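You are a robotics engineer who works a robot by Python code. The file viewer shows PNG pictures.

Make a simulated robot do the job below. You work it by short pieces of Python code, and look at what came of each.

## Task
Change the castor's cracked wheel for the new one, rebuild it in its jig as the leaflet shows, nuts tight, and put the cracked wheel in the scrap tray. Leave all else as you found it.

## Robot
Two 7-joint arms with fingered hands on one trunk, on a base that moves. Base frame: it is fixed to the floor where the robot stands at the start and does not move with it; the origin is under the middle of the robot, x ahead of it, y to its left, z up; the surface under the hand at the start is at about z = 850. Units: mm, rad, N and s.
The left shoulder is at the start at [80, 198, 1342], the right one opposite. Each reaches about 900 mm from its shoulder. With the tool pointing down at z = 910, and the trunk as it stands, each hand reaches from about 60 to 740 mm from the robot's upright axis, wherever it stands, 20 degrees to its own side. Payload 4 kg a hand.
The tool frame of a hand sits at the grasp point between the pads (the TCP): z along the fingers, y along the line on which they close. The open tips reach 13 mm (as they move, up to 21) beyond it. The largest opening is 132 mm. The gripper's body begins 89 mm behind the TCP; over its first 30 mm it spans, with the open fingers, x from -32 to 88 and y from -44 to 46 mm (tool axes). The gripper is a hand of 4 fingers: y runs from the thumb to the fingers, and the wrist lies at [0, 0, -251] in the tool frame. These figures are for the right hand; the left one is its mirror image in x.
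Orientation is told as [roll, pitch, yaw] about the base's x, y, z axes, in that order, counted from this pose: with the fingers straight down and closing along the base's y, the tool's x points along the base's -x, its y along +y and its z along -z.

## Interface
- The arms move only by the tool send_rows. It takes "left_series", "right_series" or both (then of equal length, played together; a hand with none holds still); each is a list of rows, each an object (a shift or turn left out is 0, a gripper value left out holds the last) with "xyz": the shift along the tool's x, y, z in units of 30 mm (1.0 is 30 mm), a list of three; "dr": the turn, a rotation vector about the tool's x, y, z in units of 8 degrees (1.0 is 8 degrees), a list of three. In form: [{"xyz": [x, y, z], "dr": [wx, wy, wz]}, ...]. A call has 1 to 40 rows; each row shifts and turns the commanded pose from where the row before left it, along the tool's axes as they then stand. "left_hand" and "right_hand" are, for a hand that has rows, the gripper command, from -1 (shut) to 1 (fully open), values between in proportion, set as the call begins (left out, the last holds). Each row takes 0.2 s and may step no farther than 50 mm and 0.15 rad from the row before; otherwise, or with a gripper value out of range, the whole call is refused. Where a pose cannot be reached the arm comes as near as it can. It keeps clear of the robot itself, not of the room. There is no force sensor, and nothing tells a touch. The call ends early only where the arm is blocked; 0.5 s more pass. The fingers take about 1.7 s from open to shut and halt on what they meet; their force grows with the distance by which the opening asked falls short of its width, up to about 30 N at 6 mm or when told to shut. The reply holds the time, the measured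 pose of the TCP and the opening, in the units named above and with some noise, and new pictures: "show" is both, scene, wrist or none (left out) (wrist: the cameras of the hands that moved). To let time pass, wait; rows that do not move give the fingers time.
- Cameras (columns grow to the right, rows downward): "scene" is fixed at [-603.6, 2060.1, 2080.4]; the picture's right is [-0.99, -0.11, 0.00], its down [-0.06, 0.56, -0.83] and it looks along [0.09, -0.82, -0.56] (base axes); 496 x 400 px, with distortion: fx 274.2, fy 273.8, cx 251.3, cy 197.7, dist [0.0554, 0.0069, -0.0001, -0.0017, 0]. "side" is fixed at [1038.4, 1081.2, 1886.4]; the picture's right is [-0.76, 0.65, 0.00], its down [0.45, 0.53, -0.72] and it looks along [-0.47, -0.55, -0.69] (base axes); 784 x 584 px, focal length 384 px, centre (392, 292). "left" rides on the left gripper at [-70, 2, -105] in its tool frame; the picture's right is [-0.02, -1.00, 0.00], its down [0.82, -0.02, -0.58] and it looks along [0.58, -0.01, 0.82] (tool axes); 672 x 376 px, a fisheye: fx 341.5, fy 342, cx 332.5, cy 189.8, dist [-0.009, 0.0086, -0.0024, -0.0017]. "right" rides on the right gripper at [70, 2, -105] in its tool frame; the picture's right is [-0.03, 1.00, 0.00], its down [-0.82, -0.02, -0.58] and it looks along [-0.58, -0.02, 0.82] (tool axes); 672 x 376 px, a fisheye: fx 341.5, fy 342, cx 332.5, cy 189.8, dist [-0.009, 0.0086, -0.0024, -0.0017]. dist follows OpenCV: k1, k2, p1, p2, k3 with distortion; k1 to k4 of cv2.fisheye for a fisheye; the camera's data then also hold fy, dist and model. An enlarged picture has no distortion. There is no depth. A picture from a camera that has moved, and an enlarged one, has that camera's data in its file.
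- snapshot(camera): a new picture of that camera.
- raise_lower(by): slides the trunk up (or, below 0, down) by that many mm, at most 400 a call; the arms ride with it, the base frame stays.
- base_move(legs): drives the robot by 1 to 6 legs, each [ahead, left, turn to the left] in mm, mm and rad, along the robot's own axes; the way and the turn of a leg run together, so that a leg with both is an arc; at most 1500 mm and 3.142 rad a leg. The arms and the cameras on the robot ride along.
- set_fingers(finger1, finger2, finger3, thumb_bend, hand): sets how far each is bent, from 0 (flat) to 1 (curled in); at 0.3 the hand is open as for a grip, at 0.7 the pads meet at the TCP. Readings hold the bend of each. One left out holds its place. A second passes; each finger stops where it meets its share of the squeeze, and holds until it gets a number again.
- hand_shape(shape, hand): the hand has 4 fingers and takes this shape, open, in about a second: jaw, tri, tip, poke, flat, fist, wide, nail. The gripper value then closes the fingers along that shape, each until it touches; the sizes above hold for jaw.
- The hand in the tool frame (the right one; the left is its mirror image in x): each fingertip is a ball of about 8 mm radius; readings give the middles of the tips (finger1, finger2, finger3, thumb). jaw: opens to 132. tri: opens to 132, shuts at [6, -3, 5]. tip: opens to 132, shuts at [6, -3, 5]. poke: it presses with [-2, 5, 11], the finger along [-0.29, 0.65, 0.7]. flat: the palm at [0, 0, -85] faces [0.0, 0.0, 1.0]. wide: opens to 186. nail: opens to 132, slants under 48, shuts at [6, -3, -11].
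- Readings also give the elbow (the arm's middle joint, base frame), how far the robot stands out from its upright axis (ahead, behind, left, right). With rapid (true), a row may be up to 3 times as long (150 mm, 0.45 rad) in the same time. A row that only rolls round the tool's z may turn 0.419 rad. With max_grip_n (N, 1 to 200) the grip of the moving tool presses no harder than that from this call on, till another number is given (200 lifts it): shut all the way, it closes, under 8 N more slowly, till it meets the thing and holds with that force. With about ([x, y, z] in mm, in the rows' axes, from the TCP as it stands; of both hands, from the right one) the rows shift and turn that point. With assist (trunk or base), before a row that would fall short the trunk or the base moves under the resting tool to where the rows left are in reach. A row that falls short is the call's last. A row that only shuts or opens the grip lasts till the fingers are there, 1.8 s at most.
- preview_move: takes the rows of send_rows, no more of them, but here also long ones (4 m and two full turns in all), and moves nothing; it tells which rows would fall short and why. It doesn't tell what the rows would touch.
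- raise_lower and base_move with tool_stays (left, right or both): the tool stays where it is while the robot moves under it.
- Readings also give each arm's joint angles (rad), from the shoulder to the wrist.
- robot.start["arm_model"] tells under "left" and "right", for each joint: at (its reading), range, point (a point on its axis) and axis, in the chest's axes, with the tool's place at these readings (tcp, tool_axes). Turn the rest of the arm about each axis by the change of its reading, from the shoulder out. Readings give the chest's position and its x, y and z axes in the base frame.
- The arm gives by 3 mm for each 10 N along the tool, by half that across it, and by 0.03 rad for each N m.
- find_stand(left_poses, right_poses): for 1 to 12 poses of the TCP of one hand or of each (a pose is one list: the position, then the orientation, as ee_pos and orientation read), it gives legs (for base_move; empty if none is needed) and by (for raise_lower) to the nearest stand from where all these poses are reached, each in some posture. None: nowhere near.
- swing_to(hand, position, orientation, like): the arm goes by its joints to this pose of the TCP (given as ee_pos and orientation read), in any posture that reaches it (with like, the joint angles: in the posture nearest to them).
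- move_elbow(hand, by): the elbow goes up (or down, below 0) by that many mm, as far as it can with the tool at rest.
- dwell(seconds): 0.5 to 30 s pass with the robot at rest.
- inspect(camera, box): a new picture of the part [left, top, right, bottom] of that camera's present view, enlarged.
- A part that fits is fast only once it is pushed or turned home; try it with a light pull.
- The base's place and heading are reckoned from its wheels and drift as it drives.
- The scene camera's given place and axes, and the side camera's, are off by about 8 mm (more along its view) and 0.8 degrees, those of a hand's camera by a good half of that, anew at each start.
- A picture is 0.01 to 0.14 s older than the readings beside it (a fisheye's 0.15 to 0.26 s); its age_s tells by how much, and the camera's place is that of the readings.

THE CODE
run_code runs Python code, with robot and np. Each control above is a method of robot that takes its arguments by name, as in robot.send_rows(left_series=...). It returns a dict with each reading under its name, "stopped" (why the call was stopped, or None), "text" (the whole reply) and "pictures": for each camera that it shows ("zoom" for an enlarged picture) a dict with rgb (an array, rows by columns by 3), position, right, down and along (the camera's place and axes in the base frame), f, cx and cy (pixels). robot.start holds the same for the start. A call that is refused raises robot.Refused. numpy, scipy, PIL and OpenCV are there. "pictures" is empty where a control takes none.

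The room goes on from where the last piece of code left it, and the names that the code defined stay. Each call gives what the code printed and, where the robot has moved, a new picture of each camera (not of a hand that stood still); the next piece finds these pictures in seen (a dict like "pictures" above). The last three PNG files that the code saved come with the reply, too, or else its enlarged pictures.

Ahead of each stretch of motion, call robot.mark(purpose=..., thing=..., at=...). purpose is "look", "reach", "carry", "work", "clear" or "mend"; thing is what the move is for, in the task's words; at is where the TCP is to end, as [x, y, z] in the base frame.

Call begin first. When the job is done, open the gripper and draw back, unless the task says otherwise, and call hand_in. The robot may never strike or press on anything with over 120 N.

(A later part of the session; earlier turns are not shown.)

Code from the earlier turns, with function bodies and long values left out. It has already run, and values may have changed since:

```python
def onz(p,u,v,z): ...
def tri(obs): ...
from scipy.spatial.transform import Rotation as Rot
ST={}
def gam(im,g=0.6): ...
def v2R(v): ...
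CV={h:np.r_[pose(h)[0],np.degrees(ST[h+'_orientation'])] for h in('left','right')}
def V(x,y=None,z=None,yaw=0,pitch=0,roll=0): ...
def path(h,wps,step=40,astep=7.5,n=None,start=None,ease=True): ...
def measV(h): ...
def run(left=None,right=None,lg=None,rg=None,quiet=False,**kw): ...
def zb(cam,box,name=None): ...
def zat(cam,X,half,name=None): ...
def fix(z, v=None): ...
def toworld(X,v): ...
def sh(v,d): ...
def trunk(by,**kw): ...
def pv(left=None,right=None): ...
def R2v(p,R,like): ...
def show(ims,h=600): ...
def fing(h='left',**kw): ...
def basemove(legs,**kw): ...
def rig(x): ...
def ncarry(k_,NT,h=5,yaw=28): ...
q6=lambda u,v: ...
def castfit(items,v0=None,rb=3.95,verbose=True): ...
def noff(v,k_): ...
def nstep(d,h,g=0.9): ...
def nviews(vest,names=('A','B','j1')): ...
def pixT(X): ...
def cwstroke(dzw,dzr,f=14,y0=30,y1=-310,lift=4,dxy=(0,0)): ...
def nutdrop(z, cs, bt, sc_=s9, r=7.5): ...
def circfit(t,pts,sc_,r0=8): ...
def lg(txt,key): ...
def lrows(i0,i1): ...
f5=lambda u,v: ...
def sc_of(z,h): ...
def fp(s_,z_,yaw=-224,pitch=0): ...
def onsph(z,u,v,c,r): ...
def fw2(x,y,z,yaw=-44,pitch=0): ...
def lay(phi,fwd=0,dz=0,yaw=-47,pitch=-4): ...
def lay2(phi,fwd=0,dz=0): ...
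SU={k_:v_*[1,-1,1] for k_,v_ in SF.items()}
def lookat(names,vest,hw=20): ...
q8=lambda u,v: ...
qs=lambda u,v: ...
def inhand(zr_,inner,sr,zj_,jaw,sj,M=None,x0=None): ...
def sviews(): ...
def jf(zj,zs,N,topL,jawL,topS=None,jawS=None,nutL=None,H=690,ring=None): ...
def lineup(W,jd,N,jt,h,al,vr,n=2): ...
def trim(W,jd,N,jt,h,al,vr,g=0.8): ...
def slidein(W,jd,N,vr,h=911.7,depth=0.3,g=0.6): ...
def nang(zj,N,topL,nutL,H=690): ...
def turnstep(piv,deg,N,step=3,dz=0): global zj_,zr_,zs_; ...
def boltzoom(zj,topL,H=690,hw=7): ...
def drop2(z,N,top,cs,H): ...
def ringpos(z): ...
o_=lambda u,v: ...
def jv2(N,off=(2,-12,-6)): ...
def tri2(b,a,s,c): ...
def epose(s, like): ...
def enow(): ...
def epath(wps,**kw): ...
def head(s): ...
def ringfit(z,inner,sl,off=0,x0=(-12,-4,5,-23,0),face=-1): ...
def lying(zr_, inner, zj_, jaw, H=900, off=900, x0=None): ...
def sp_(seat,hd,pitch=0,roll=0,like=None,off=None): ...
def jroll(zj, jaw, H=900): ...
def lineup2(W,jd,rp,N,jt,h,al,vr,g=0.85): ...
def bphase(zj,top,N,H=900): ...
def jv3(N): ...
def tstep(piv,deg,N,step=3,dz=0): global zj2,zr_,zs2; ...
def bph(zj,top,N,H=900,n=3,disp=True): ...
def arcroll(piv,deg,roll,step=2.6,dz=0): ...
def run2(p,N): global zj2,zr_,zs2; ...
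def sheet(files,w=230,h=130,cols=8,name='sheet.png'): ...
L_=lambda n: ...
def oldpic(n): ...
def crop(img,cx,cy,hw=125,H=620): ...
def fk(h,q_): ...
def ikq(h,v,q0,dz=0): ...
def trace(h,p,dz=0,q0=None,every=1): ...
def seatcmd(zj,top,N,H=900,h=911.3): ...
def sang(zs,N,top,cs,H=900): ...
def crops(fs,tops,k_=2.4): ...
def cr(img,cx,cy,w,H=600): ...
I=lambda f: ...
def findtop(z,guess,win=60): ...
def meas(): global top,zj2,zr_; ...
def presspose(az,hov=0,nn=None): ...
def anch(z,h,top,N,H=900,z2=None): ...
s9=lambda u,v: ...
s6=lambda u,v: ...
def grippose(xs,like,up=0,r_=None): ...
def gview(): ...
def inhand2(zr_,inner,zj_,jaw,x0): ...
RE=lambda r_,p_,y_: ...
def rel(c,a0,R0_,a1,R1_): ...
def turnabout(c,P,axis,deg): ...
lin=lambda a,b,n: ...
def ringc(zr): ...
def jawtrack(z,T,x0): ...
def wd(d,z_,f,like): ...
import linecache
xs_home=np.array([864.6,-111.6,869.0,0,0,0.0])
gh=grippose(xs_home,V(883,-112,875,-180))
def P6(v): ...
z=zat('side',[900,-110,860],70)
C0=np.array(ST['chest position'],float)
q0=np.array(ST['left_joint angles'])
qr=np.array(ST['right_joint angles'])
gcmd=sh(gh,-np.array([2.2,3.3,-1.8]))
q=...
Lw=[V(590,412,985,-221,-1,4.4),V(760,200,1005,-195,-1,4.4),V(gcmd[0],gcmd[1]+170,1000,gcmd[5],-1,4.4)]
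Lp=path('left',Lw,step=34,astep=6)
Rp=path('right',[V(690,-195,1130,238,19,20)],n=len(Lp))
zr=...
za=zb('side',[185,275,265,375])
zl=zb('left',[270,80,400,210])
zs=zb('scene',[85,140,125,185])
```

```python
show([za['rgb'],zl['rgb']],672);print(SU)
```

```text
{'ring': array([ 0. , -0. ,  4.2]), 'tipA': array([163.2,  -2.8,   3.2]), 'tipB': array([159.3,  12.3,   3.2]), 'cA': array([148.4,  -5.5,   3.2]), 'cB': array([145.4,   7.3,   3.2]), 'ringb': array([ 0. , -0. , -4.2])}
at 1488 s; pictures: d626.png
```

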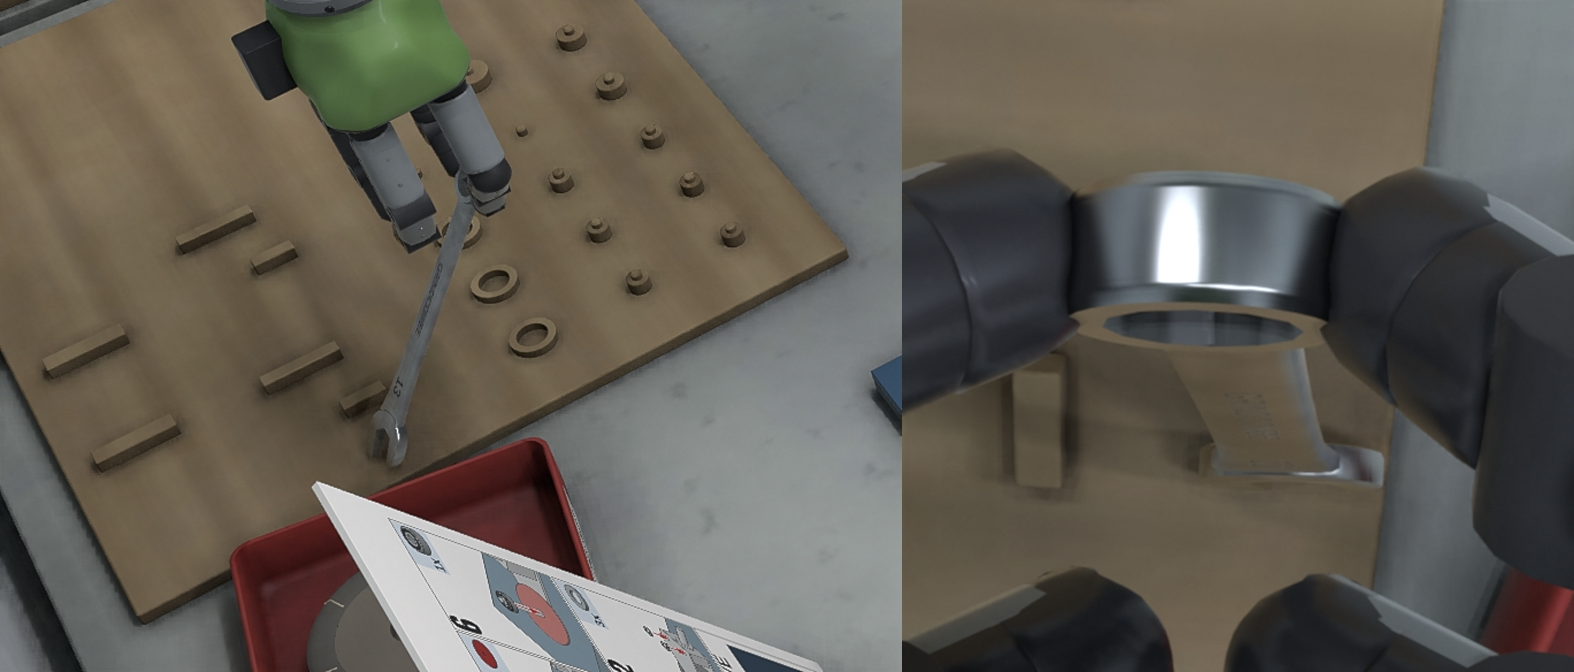

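```python
s_=584/672
fa=fix(za);fl=fix(zl)
for n,(u,v),(u2,v2) in [('tipB',(396,463),(1380-902,484)),('tipA',(374,455),(1222-902,478))]:
    print(n,onz(fa,u*s_,v*s_,858).round(1),onz(fl,u2,v2,858).round(1),tri([(fa,u*s_,v*s_),(fl,u2,v2)]))
for n,(u,v),zz in [('short home a',(252,260),866),('short home b',(293,245),866),('long152 a',(178,243),866),('long152 b',(250,209),866),('jawbar a',(46,362),866),('jawbar b',(124,328),866),('bar2 a',(95,455),866),('bar2 b',(174,419),866),('long20 a',(262,380),866),('long20 b',(337,346),866),('short a',(342,402),866),('short b',(382,385),866),('ringped1',(533,334),864),('ringped2',(494,280),864),('peg',(638,278),868),('peg2',(733,231),868),('peg3',(598,227),868)]:
    print(n,onz(fa,u*s_,v*s_,zz).round(0))
ks=sorted([int(k[4:]) for k in linecache.cache if k.startswith('code')])
hit=[k for k in ks if 'finger2' in ''.join(linecache.cache[f'code{k}'][2]) and k<886][-7:]
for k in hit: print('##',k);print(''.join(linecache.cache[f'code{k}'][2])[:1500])
```

```text
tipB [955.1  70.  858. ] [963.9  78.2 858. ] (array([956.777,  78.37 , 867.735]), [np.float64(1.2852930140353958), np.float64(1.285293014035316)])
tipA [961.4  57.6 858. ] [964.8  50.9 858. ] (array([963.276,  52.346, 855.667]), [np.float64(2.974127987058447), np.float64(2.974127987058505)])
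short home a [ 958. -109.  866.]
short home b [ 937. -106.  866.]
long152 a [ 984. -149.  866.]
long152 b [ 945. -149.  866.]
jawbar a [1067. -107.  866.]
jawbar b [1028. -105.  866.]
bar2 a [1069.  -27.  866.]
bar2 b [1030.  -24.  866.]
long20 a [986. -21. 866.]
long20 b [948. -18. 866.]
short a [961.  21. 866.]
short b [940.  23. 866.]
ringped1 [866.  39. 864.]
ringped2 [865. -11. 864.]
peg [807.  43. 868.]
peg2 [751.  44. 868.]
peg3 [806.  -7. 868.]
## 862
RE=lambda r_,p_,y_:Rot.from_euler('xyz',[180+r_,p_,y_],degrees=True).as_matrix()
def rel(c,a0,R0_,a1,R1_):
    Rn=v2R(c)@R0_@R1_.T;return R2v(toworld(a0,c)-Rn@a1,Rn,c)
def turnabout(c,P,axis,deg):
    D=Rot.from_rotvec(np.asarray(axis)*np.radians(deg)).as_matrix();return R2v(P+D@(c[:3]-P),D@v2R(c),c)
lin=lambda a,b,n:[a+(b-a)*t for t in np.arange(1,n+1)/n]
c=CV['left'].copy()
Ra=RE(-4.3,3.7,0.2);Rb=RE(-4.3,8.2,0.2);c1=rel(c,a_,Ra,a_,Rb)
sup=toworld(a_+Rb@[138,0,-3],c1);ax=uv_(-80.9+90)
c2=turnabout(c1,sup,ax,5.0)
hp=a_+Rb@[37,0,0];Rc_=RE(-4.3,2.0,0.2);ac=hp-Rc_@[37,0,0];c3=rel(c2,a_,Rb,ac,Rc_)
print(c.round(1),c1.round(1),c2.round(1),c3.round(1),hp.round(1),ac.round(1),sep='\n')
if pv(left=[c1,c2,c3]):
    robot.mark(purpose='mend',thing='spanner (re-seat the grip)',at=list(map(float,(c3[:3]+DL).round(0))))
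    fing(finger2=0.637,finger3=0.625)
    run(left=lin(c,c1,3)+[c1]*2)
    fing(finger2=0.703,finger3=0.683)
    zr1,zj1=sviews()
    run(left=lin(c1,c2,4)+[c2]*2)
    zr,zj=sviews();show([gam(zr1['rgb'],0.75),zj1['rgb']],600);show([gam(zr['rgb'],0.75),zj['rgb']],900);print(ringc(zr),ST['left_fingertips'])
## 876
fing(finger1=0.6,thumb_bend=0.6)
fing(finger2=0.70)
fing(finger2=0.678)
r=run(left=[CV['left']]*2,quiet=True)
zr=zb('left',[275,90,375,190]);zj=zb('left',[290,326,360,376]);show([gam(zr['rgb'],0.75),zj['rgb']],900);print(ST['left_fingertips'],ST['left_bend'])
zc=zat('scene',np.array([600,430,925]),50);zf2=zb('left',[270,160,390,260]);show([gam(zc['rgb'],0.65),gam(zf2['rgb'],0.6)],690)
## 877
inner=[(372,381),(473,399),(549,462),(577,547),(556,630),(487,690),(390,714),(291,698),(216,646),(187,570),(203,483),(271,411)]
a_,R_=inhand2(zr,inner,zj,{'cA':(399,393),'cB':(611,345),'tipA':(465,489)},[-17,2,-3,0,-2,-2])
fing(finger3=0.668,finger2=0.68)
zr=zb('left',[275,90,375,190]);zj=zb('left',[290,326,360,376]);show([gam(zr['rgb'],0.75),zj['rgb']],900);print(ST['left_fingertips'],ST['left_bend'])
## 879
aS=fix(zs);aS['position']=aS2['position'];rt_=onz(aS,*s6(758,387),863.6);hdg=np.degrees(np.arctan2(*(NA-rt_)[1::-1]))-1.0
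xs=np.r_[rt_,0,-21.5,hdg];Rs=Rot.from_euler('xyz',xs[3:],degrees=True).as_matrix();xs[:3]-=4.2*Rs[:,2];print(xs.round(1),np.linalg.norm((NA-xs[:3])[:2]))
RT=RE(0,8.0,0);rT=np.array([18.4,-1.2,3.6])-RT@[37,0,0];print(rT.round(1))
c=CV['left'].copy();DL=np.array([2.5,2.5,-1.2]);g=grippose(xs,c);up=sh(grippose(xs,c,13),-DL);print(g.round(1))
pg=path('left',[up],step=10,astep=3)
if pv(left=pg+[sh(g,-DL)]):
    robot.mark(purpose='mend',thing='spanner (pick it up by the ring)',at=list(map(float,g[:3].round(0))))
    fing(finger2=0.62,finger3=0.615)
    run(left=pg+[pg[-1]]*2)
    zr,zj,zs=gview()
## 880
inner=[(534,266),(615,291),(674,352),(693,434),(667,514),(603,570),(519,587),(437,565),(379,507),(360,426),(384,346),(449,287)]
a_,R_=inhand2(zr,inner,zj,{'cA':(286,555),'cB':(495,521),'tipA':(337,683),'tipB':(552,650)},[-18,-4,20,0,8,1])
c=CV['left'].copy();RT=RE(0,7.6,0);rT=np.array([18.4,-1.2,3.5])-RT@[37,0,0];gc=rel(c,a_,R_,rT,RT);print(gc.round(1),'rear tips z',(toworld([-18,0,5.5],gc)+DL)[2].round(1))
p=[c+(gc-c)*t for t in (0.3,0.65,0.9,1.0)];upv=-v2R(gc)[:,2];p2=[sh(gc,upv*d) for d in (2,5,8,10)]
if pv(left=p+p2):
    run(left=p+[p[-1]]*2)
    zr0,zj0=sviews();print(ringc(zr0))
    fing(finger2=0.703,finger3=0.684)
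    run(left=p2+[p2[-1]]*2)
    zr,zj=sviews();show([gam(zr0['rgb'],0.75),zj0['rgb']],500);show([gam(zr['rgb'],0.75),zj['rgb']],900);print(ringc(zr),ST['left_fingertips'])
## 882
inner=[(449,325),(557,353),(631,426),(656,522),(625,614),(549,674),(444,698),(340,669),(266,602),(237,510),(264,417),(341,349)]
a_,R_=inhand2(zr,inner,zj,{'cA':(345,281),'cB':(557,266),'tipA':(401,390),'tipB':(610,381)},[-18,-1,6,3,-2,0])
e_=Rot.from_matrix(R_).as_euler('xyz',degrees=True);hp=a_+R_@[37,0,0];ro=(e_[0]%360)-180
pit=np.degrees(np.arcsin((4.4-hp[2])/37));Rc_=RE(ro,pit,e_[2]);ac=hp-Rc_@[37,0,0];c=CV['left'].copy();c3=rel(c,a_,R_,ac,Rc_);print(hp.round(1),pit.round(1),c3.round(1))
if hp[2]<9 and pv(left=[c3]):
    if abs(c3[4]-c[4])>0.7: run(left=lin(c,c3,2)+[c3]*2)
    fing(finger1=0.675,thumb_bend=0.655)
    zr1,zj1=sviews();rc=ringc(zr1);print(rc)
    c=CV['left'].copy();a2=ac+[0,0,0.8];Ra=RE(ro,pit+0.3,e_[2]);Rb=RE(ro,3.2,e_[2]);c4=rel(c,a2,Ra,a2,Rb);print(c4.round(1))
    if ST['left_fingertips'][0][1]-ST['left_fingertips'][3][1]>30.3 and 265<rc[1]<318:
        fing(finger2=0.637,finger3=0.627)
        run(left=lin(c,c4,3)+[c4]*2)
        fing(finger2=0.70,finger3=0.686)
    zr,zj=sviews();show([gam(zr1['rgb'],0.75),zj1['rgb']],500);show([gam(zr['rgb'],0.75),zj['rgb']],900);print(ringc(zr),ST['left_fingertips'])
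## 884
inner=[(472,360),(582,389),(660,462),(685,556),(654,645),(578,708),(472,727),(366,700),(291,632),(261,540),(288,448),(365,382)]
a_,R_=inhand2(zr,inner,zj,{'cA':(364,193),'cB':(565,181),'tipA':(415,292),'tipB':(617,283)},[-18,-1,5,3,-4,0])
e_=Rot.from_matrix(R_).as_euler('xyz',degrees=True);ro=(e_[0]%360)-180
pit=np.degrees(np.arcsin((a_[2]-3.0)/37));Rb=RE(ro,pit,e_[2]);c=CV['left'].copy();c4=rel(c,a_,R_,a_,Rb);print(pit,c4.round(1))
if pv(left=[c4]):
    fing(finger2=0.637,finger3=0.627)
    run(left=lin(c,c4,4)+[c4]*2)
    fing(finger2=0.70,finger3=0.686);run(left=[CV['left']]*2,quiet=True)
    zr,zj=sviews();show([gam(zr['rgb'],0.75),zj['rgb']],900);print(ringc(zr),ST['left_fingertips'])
at 1488 s; pictures: none, as the robot has not moved
```

```python
c=CV['left'].copy();DLr=measV('left')[:3]-c[:3];print(DLr.round(1))
Pt=np.array([-18.3,-1.5,5.3]);P0=toworld(Pt,c);J=np.array([962.,60,858])-DLr
L=np.linalg.norm((P0-J)[[0,2]]);th0=np.degrees(np.arctan2(P0[2]-J[2],J[0]-P0[0]));print(P0.round(1),L.round(1),th0.round(1))
RT=RE(4.2,2.0,0.2);rT=np.array([-18.5,-1.6,4.2])
def handfor(P,slant):
    R=Rot.from_euler('xyz',[0,slant,0],degrees=True).as_matrix()@RT.T;return R2v(P-R@Pt,R,c)
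def onarc(th,back=0): return np.array([J[0]-L*np.cos(np.radians(th))-back,P0[1],J[2]+L*np.sin(np.radians(th))])
n=8;pa=[]
for t in (0.06,0.18,0.33,0.5,0.67,0.82,0.94,1.0):
    th=th0+(34-th0)*t;pa.append(handfor(onarc(th,14*t),-3+(13+3)*t*t))
pa[0][3:]=c[3:]+(pa[0][3:]-c[3:])*0.3
for v in pa: print(v.round(1))
Cp=np.array(ST['chest position'],float);q=np.array(ST['left_joint angles'])
for v in pa[1::2]:
    q,e=ikq('left',v,q);print(round(e,1),q.round(2))
ok=pv(left=pa)
```

```text
[3.3 5.3 0.2]
[862.7  54.4 994.9] 167.4 55.0
[ 877.1   53.3  998.5    4.3   -0.4 -179.9]
[ 869.6   53.3  993.8    4.2    0.5 -179.9]
[ 860.6   53.3  987.5    4.2   -0.8 -179.9]
[ 850.9   53.3  979.6    4.2   -3.  -179.9]
[ 841.6   53.3  970.9    4.2   -6.2 -179.9]
[ 833.9   53.3  962.6    4.2   -9.8 -179.9]
[ 827.9   53.3  955.5    4.2  -13.1 -179.9]
[ 825.    53.3  951.9    4.2  -15.  -179.9]
0.0 [-0.11  0.77  0.54  0.39  0.78 -2.08 -0.74]
0.0 [-0.11  0.74  0.52  0.43  0.83 -2.16 -0.69]
0.0 [-0.11  0.87  0.34  0.4   0.87 -2.21 -0.66]
0.0 [-0.1   1.09  0.04  0.37  0.87 -2.18 -0.68]
every row is in reach
at 1488 s; pictures: scene, side
```

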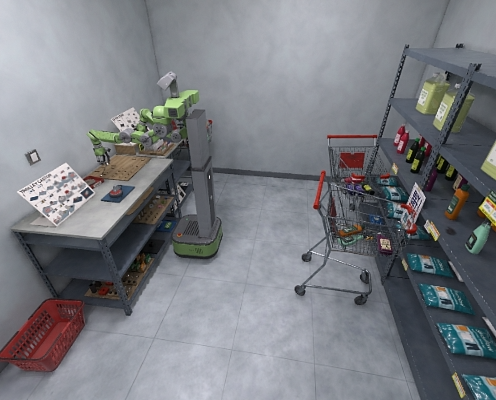

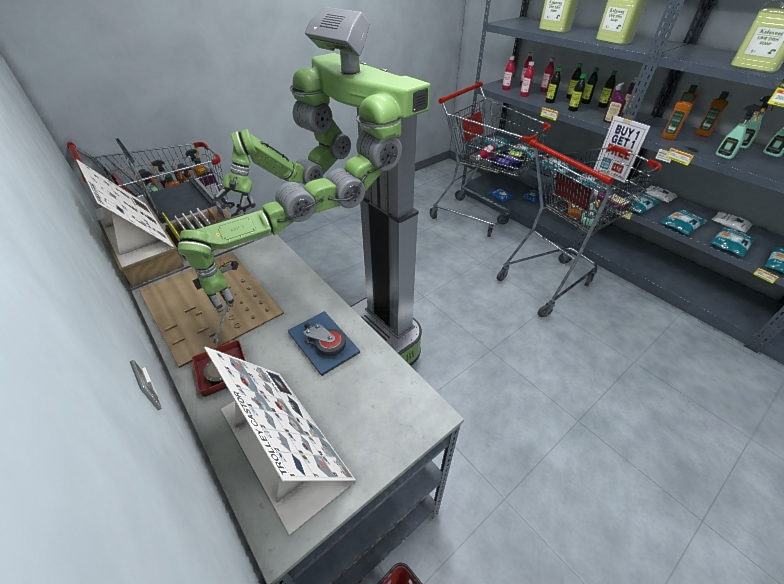

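```python
gap=lambda:round(ST['left_fingertips'][0][1]-ST['left_fingertips'][3][1],1)
pa[0][4]=-1.0;pa[1][4]=-1.3;pa[2][4]=-2.2;pa[3][4]=-4.0
pa=[R2v(toworld(Pt,handfor(onarc(th0+(34-th0)*t,14*t),0))-v2R(v)@Pt,v2R(v),c) for v,t in zip(pa,(0.06,0.18,0.33,0.5,0.67,0.82,0.94,1.0))]
if pv(left=pa):
    robot.mark(purpose='mend',thing='spanner (take the handle between the rear fingertips again)',at=[828,58,897])
    fing(finger2=0.62,finger3=0.615)
    r=run(left=pa)
    zl0=zb('left',[270,80,400,210]);print(gap())
    if gap()>30 and not r['stopped']:
        trunk(-50)
    zr=zb('left',[275,90,375,190]);zj=zb('left',[285,296,365,376]);za=zat('side',[890,60,880],100)
    print(gap(),ST['left_fingertips']);show([zl0['rgb'],za['rgb']],600);show([gam(zr['rgb'],0.75),zj['rgb']],900)
```

```text
every row is in reach
  1489.2 left [[-18.0, 13.1, 6.3], [18.0, 19.3, 5.7], [17.2, -23.7, 4.8], [-18.4, -17.1, 4.4]] err [ 3.8  5.8 -0.8  0.1 -0.1 -0.2]
1491.5 l cmd [ 825.    53.3  951.9    4.2  -15.  -179.9] err [ 3.02  1.41 -0.17  0.34 -0.17 -0.09] camerr [ 4.15  3.05 -0.43  0.34 -0.25 -0.15] w 15.8 q [-0.103, 1.141, 0.12, 0.145, 0.789, -2.039, -0.777] chestz 1368.5
30.2
1492.7 l cmd [ 825.    53.3  901.9    4.2  -15.  -179.9] err [ 2.92  1.91  0.53  0.34 -0.17 -0.09] camerr [ 4.11  3.71 -0.78  0.28 -0.17 -0.1 ] w 15.8 q [-0.103, 1.112, 0.082, 0.255, 0.826, -2.101, -0.737] chestz 1322.0
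1492.7 r cmd [ 690. -195. 1080.   20.   19.  238.] err [ 0.   -2.8   1.8   0.23  0.19 -0.1 ] camerr [ 0.9  -3.16  0.53  0.1  -0.01 -0.06] w 0.2 q [-0.126, -0.583, 1.518, 1.442, 0.958, -2.436, 1.689] chestz 1322.0
moved -46.5 None
30.2 [[-18.0, 13.1, 6.3], [18.0, 19.3, 5.7], [17.2, -23.7, 4.8], [-18.4, -17.1, 4.4]]
at 1493 s; pictures: scene, right, left, side, d627.png, d628.png
```

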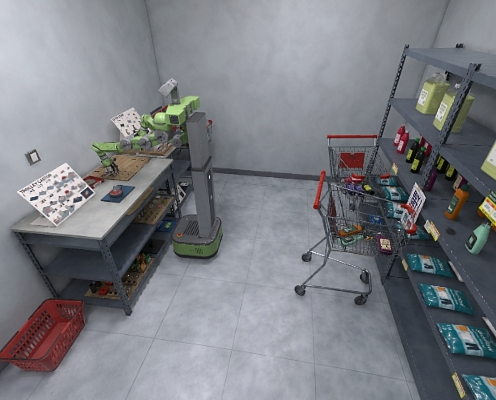

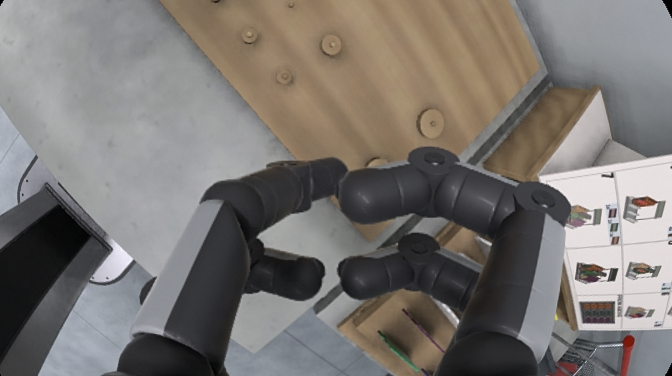

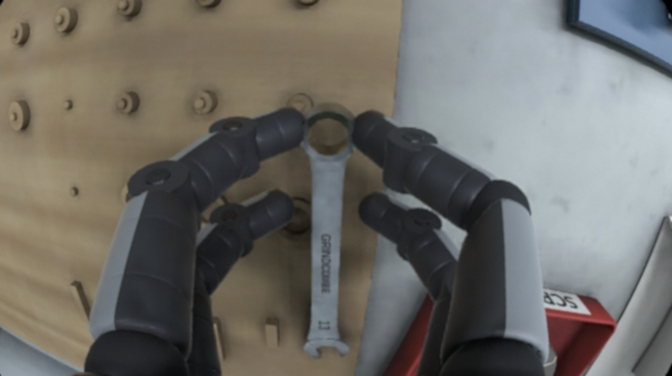

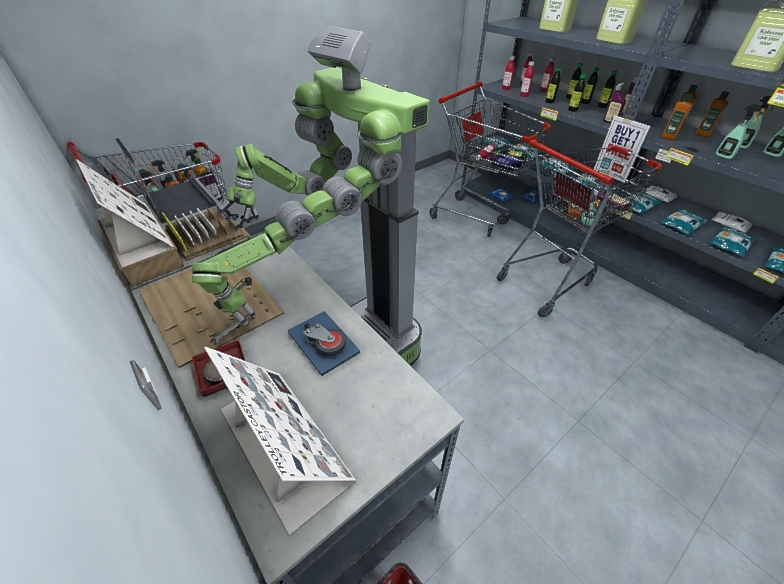

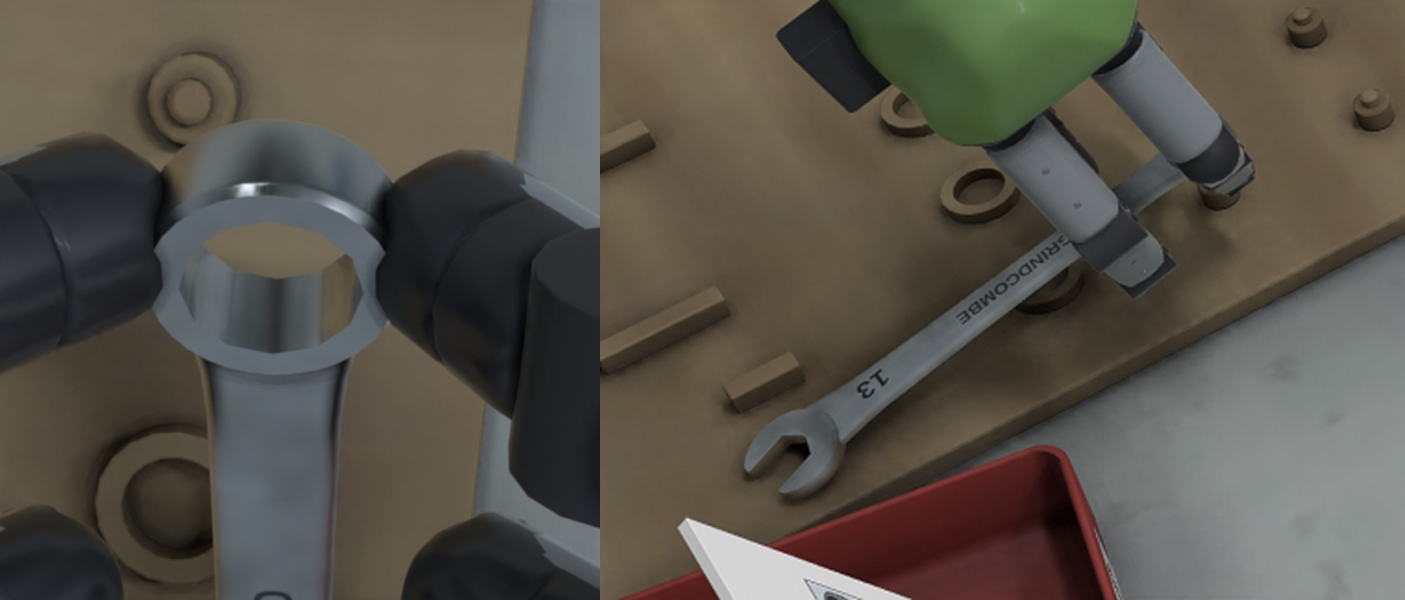

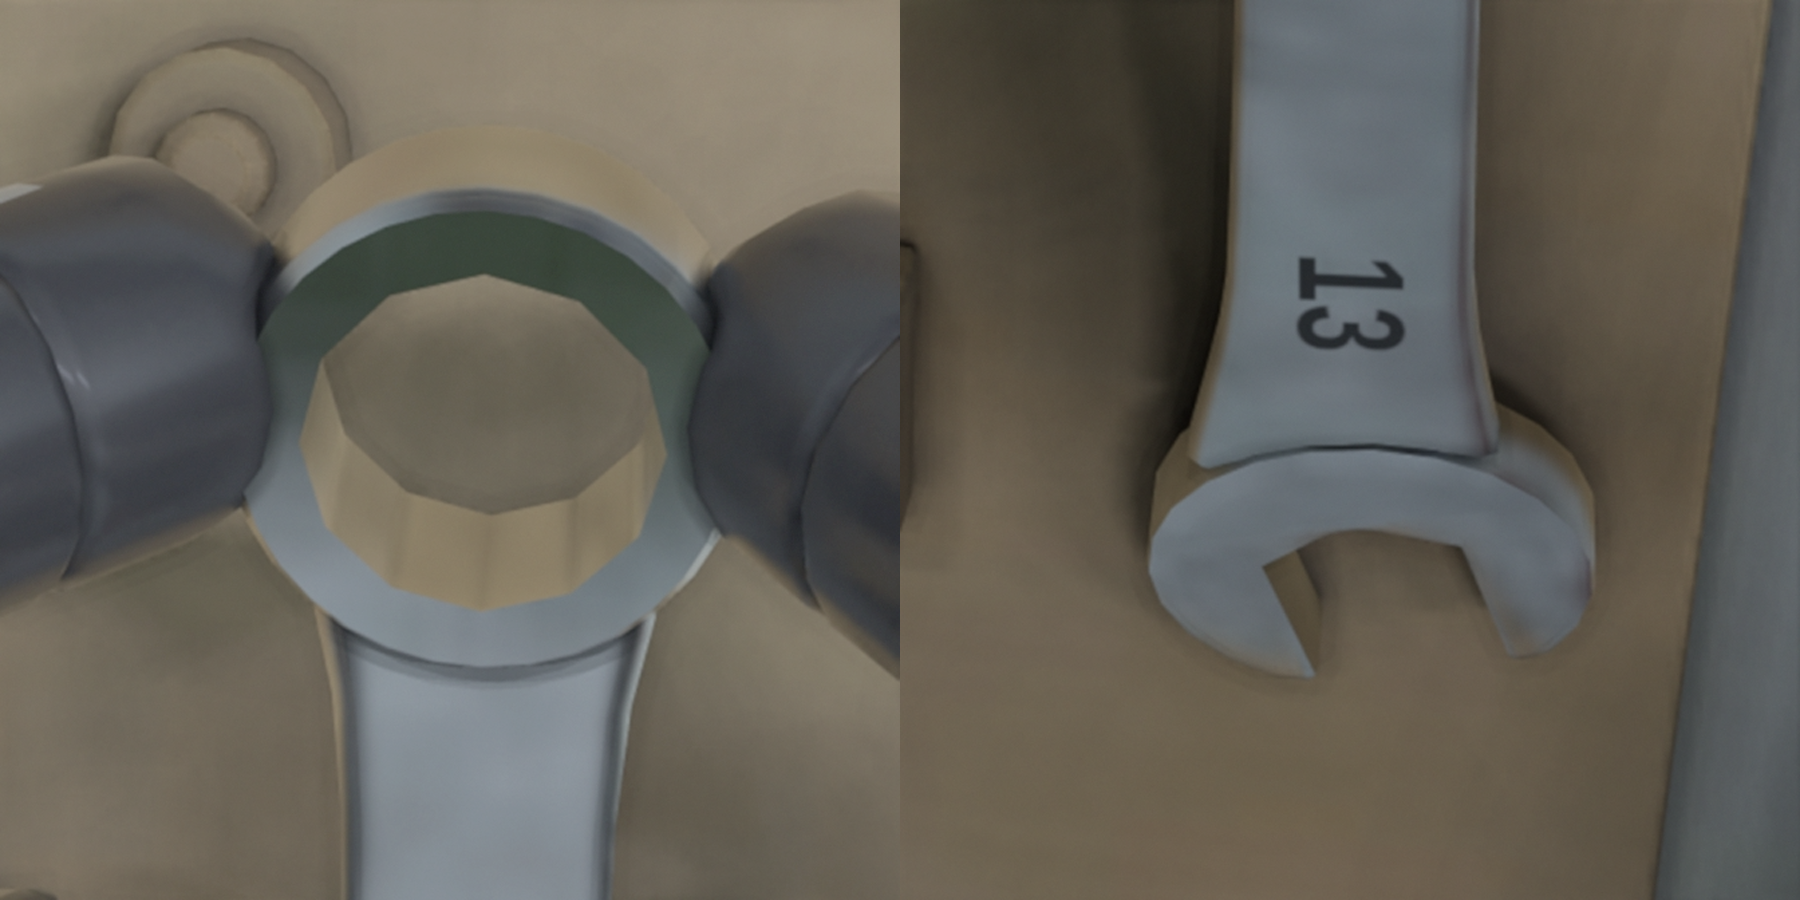

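```python
inner=[(485,274),(580,300),(646,366),(667,453),(643,532),(576,588),(484,610),(393,587),(326,528),(301,445),(324,360),(390,295)]
a_,R_=inhand2(zr,inner,zj,{'cA':(363,568),'cB':(563,546),'tipA':(413,676),'tipB':(615,657)},[-18,-1,7,3,2,0])
e_=Rot.from_matrix(R_).as_euler('xyz',degrees=True);ro=(e_[0]%360)-180
c=CV['left'].copy();m=measV('left');print(toworld(a_,m).round(1),toworld(a_+R_@[163,-2.8,-3.2],m).round(1))
```

```text
ring mid [-17.01  -2.29   5.92] roll,pitch,yaw [ 0.63  1.03 -0.11] handle@front [20.  -2.4  5.3] res 1.8
[809.9  57.  901. ] [967.2  54.5 858.2]
at 1493 s; pictures: none, as the robot has not moved
```

```python
c=CV['left'].copy();c1=sh(c,[0,0,-8.0])
lift=[sh(c1,[0,0,d]) for d in (2,5,8,10)]
if pv(left=lin(c,c1,2)+lift):
    run(left=lin(c,c1,2)+[c1])
    zr0,zj0=sviews();print(ringc(zr0),gap())
    if gap()>29.5:
        fing(finger2=0.705,finger3=0.686)
        run(left=lift)
    zr=zb('left',[275,90,375,190]);zj=zb('left',[290,316,360,376]);print(ST['left_fingertips'],ST['left_bend']);show([gam(zr['rgb'],0.75),zj['rgb']],860);print(zr['rgb'].shape,zj['rgb'].shape)
```

```text
every row is in reach
1493.9 l cmd [ 825.    53.3  893.9    4.2  -15.  -179.9] err [ 3.22  2.81 -0.47  0.4  -0.17 -0.09] camerr [ 4.13  3.14 -1.34  0.28 -0.26 -0.04] w 15.8 q [-0.101, 1.164, -0.016, 0.274, 0.801, -2.061, -0.763] chestz 1321.9
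(916, 309, 1) 30.2
  1495.0 left [[-18.0, 13.1, 6.3], [18.2, 11.7, 6.1], [18.4, -15.1, 5.8], [-18.4, -17.1, 4.4]] err [ 3.1  2.8 -0.7  0.3 -0.2 -0.1]
1496.4 l cmd [ 825.    53.3  903.9    4.2  -15.  -179.9] err [ 3.12  4.01 -0.07  0.34 -0.17 -0.09] camerr [ 4.3   3.05  0.18  0.33 -0.23 -0.03] w 15.8 q [-0.101, 1.093, 0.08, 0.304, 0.853, -2.149, -0.707] chestz 1320.4
[[-17.9, 13.8, 6.0], [18.2, 11.7, 6.1], [17.4, -14.1, 5.4], [-18.4, -17.1, 4.4]] [0.66, 0.68, 0.66, 0.63]
(672, 672, 3) (672, 672, 3)
at 1496 s; pictures: scene, side, d629.png
```

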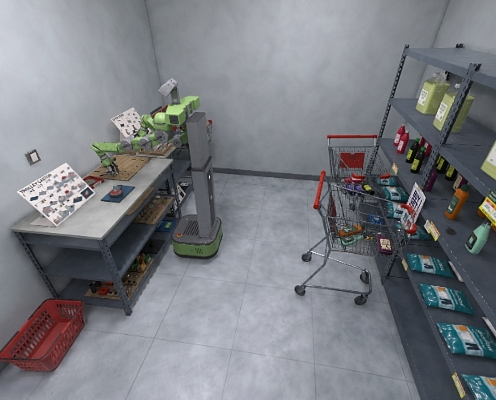

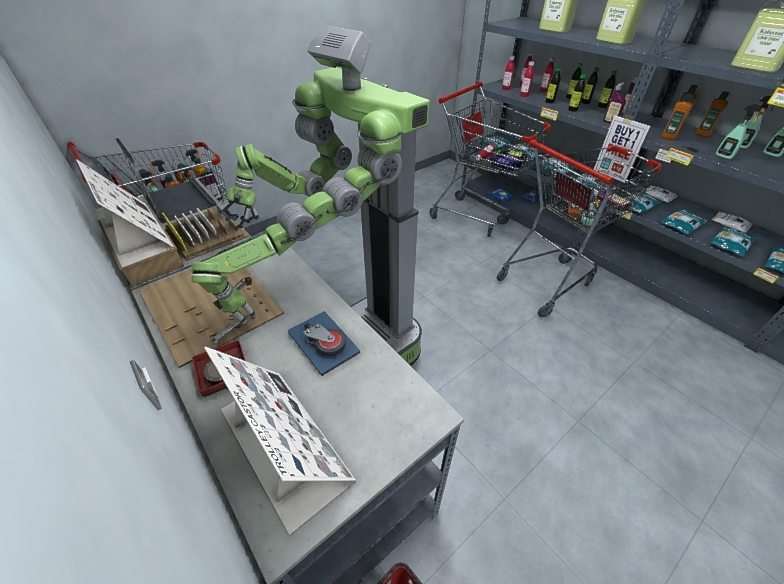

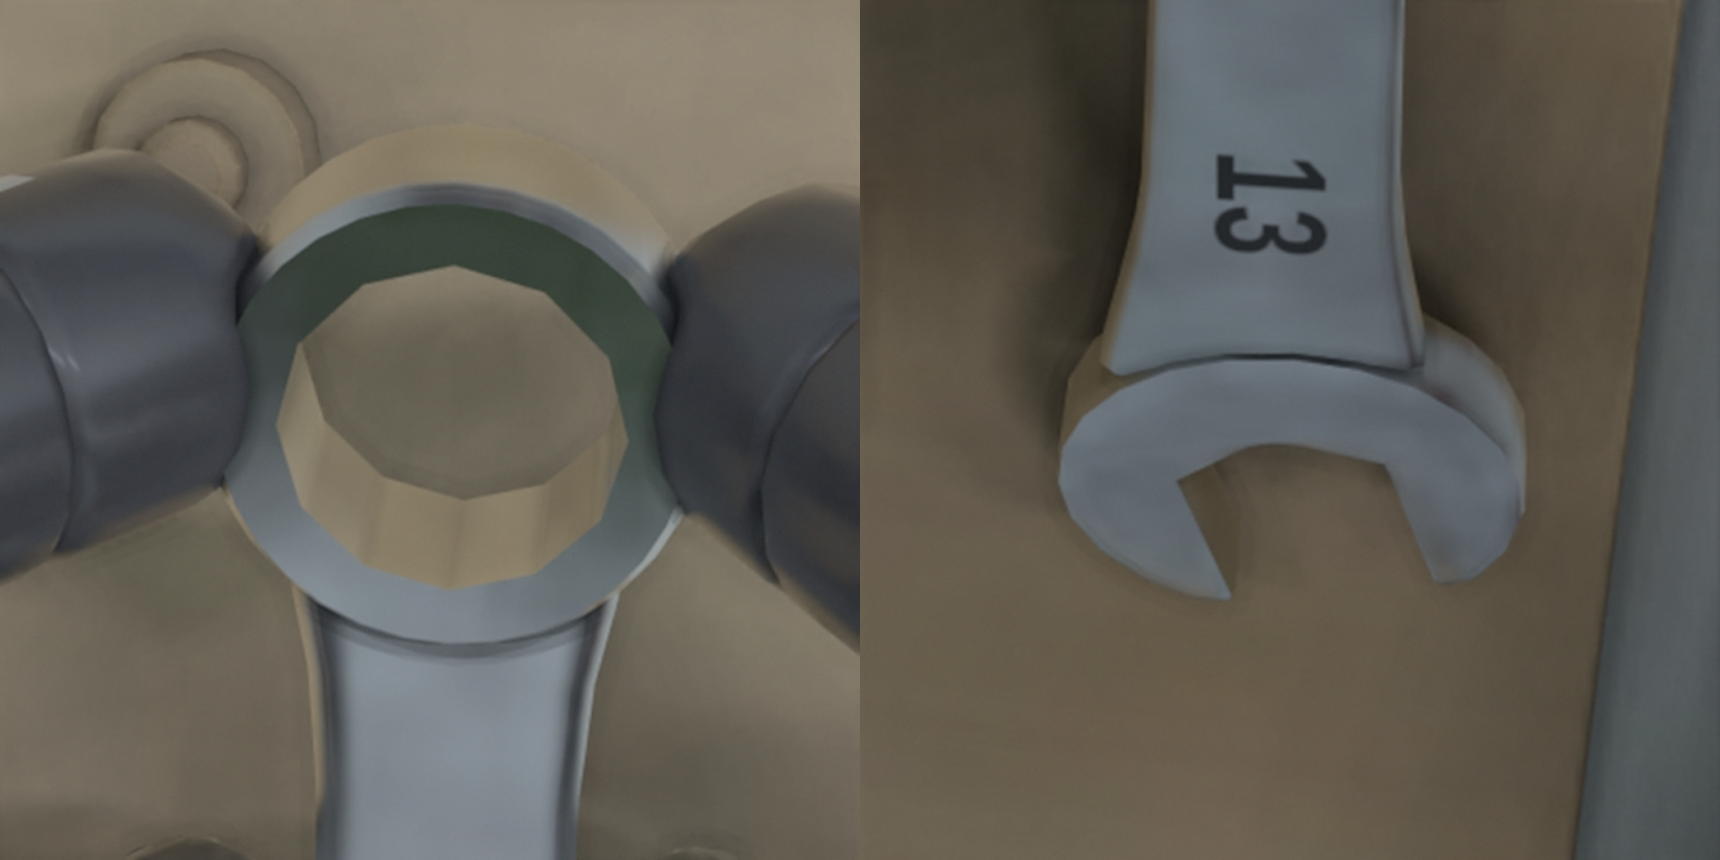

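```python
k=900/860;S_=lambda u,v:(u*k,v*k)
inner=[S_(*p) for p in [(454,265),(546,291),(609,355),(629,440),(603,517),(540,570),(451,590),(363,567),(299,508),(276,427),(299,345),(364,284)]]
a_,R_=inhand2(zr,inner,zj,{'cA':S_(319,483),'cB':S_(526,464),'tipA':S_(369,598),'tipB':S_(577,581)},[-18,-1,7,3,2,0])
m=measV('left');print(toworld(a_,m).round(1),toworld(a_+R_@[163,-2.8,-3.2],m).round(1))
rT=a_.copy();RT=R_.copy();gh=grippose(xs_home,CV['left']);print(gh.round(1))
C0=np.array(ST['chest position'],float)
for dx,dy,dz in [(0,-170,0),(0,-185,0),(0,-185,-20),(0,-170,-25),(0,-200,0),(0,-185,-40)]:
    Cp=C0+[dx,dy,0];q,e=ikq('left',sh(gh,[0,0,-2]),np.array(ST['left_joint angles']),dz);print(dx,dy,dz,round(e,1),q.round(2))
Cp=C0.copy();print(C0)
```

```text
ring mid [-17.28  -1.89   4.79] roll,pitch,yaw [0.94 1.61 0.22] handle@front [19.7 -1.7  3.7] res 2.3
[810.1  58.8 903.6] [967.9  55.5 862.4]
[ 882.  -113.4  873.3    0.9   -1.6 -179.8]
0 -170 0 0.9 [-0.13  1.26 -0.21  0.33  0.53 -1.68 -0.93]
0 -185 0 0.0 [-0.1   1.22 -0.17  0.34  0.54 -1.71 -0.95]
0 -185 -20 0.0 [-0.1   1.08 -0.01  0.46  0.62 -1.89 -0.86]
0 -170 -25 0.0 [-0.13  1.09 -0.01  0.45  0.63 -1.89 -0.83]
0 -200 0 0.0 [-0.08  1.15 -0.11  0.39  0.56 -1.76 -0.95]
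0 -185 -40 0.0 [-0.1   1.03  0.08  0.5   0.68 -1.99 -0.81]
[ 199.5  -56.3 1320.4]
at 1496 s; pictures: none, as the robot has not moved
```

```python
DLr=np.array([3.0,3.2,-0.5]);gcmd=sh(gh,-DLr);w=gcmd.copy();w[1]+=185;w[2]=917;c=CV['left'].copy()
ts=(0.05,0.17,0.33,0.5,0.67,0.83,0.95,1.0);Lp=[]
for t in ts:
    v=c+(w-c)*t;u=min(1,t*1.35);v[2:]=(c+(w-c)*(u*(2-u)))[2:];Lp.append(v)
for v in Lp: print(v.round(1),(toworld(rT+RT@[163,0,-3],v))[2].round(0))
def held():
    ft=ST['left_fingertips'];return gap()>29 and ft[1][1]-ft[2][1]>22.5
if pv(left=Lp):
    robot.mark(purpose='carry',thing='spanner',at=list(map(float,gh[:3].round(0))))
    r=run(left=Lp);print(ST['left_fingertips'])
    if held() and not r['stopped']:
        basemove([[0,-185,0]]);print(ST['left_fingertips'])
        if held(): trunk(-22)
    zr=zb('left',[275,90,375,190]);zj=zb('left',[290,316,360,376]);za=zat('side',[940,-110,870],115);print(ST['left_fingertips']);show([gam(zr['rgb'],0.75),zj['rgb']],900);show([za['rgb']],900)
```

```text
[ 827.7   54.   905.6    3.8  -13.3 -179.9] 869.0
[ 834.2   55.9  909.2    2.9   -9.6 -179.9] 882.0
[ 842.8   58.3  913.     1.9   -5.7 -179.9] 895.0
[ 852.    60.9  915.6    1.3   -3.  -179.8] 905.0
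[ 861.2   63.4  916.9    1.    -1.7 -179.8] 909.0
[ 869.8   65.9  917.     0.9   -1.6 -179.8] 910.0
[ 876.3   67.7  917.     0.9   -1.6 -179.8] 910.0
[ 879.    68.4  917.     0.9   -1.6 -179.8] 910.0
every row is in reach
1498.3 l cmd [ 879.    68.4  917.     0.9   -1.6 -179.8] err [ 3.08  2.65  0.2   0.44 -0.28 -0.16] camerr [ 4.14  2.07 -1.12  0.45 -0.41 -0.14] w 15.7 q [-0.099, 0.97, 0.204, 0.431, 0.689, -2.0, -0.801] chestz 1320.4
[[-18.2, 13.0, 6.1], [18.2, 11.7, 6.1], [17.4, -14.1, 5.4], [-18.4, -17.1, 4.4]]
1500.5 None [197.2   -57.     -0.005] [ 195.    -240.9     -0.005]
l cmd [ 876.8 -115.5  917.     0.9   -1.6 -179.8] err [ 5.08 -2.35 -0.5   0.04  0.12 -0.45] camerr [ 6.6  -2.32 -0.72  0.04  0.1  -0.35] w 15.7 q [-0.103, 0.96, 0.215, 0.44, 0.684, -2.002, -0.799] chestz 1322.3
r cmd [ 687.8 -378.9 1080.    20.    19.   238. ] err [ 2.4  -8.1  -0.3   0.17  0.14 -0.38] camerr [ 3.25 -9.03  1.1   0.12  0.06 -0.38] w 0.2 q [-0.127, -0.579, 1.517, 1.44, 0.956, -2.435, 1.689] chestz 1322.3
[[-18.2, 13.0, 6.1], [18.2, 11.7, 6.1], [17.4, -14.1, 5.4], [-18.4, -17.1, 4.4]]
1501.5 l cmd [ 876.8 -115.5  895.     0.9   -1.6 -179.8] err [ 4.18 -1.25  0.4   0.09  0.12 -0.34] camerr [ 5.64 -0.89 -0.82  0.15  0.02 -0.32] w 15.7 q [-0.103, 0.958, 0.209, 0.442, 0.681, -1.995, -0.803] chestz 1302.6
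1501.5 r cmd [ 687.8 -378.9 1058.    20.    19.   238. ] err [ 2.4  -5.7   2.6   0.17 -0.09 -0.33] camerr [ 3.2  -6.53  0.61  0.13  0.06 -0.33] w 0.2 q [-0.126, -0.576, 1.499, 1.452, 0.953, -2.429, 1.686] chestz 1302.6
moved -19.700000000000045 None
[[-18.2, 13.0, 6.1], [18.2, 11.7, 6.1], [17.4, -14.1, 5.4], [-18.4, -17.1, 4.4]]
at 1501 s; pictures: scene, right, left, side, d630.png, d631.png
```

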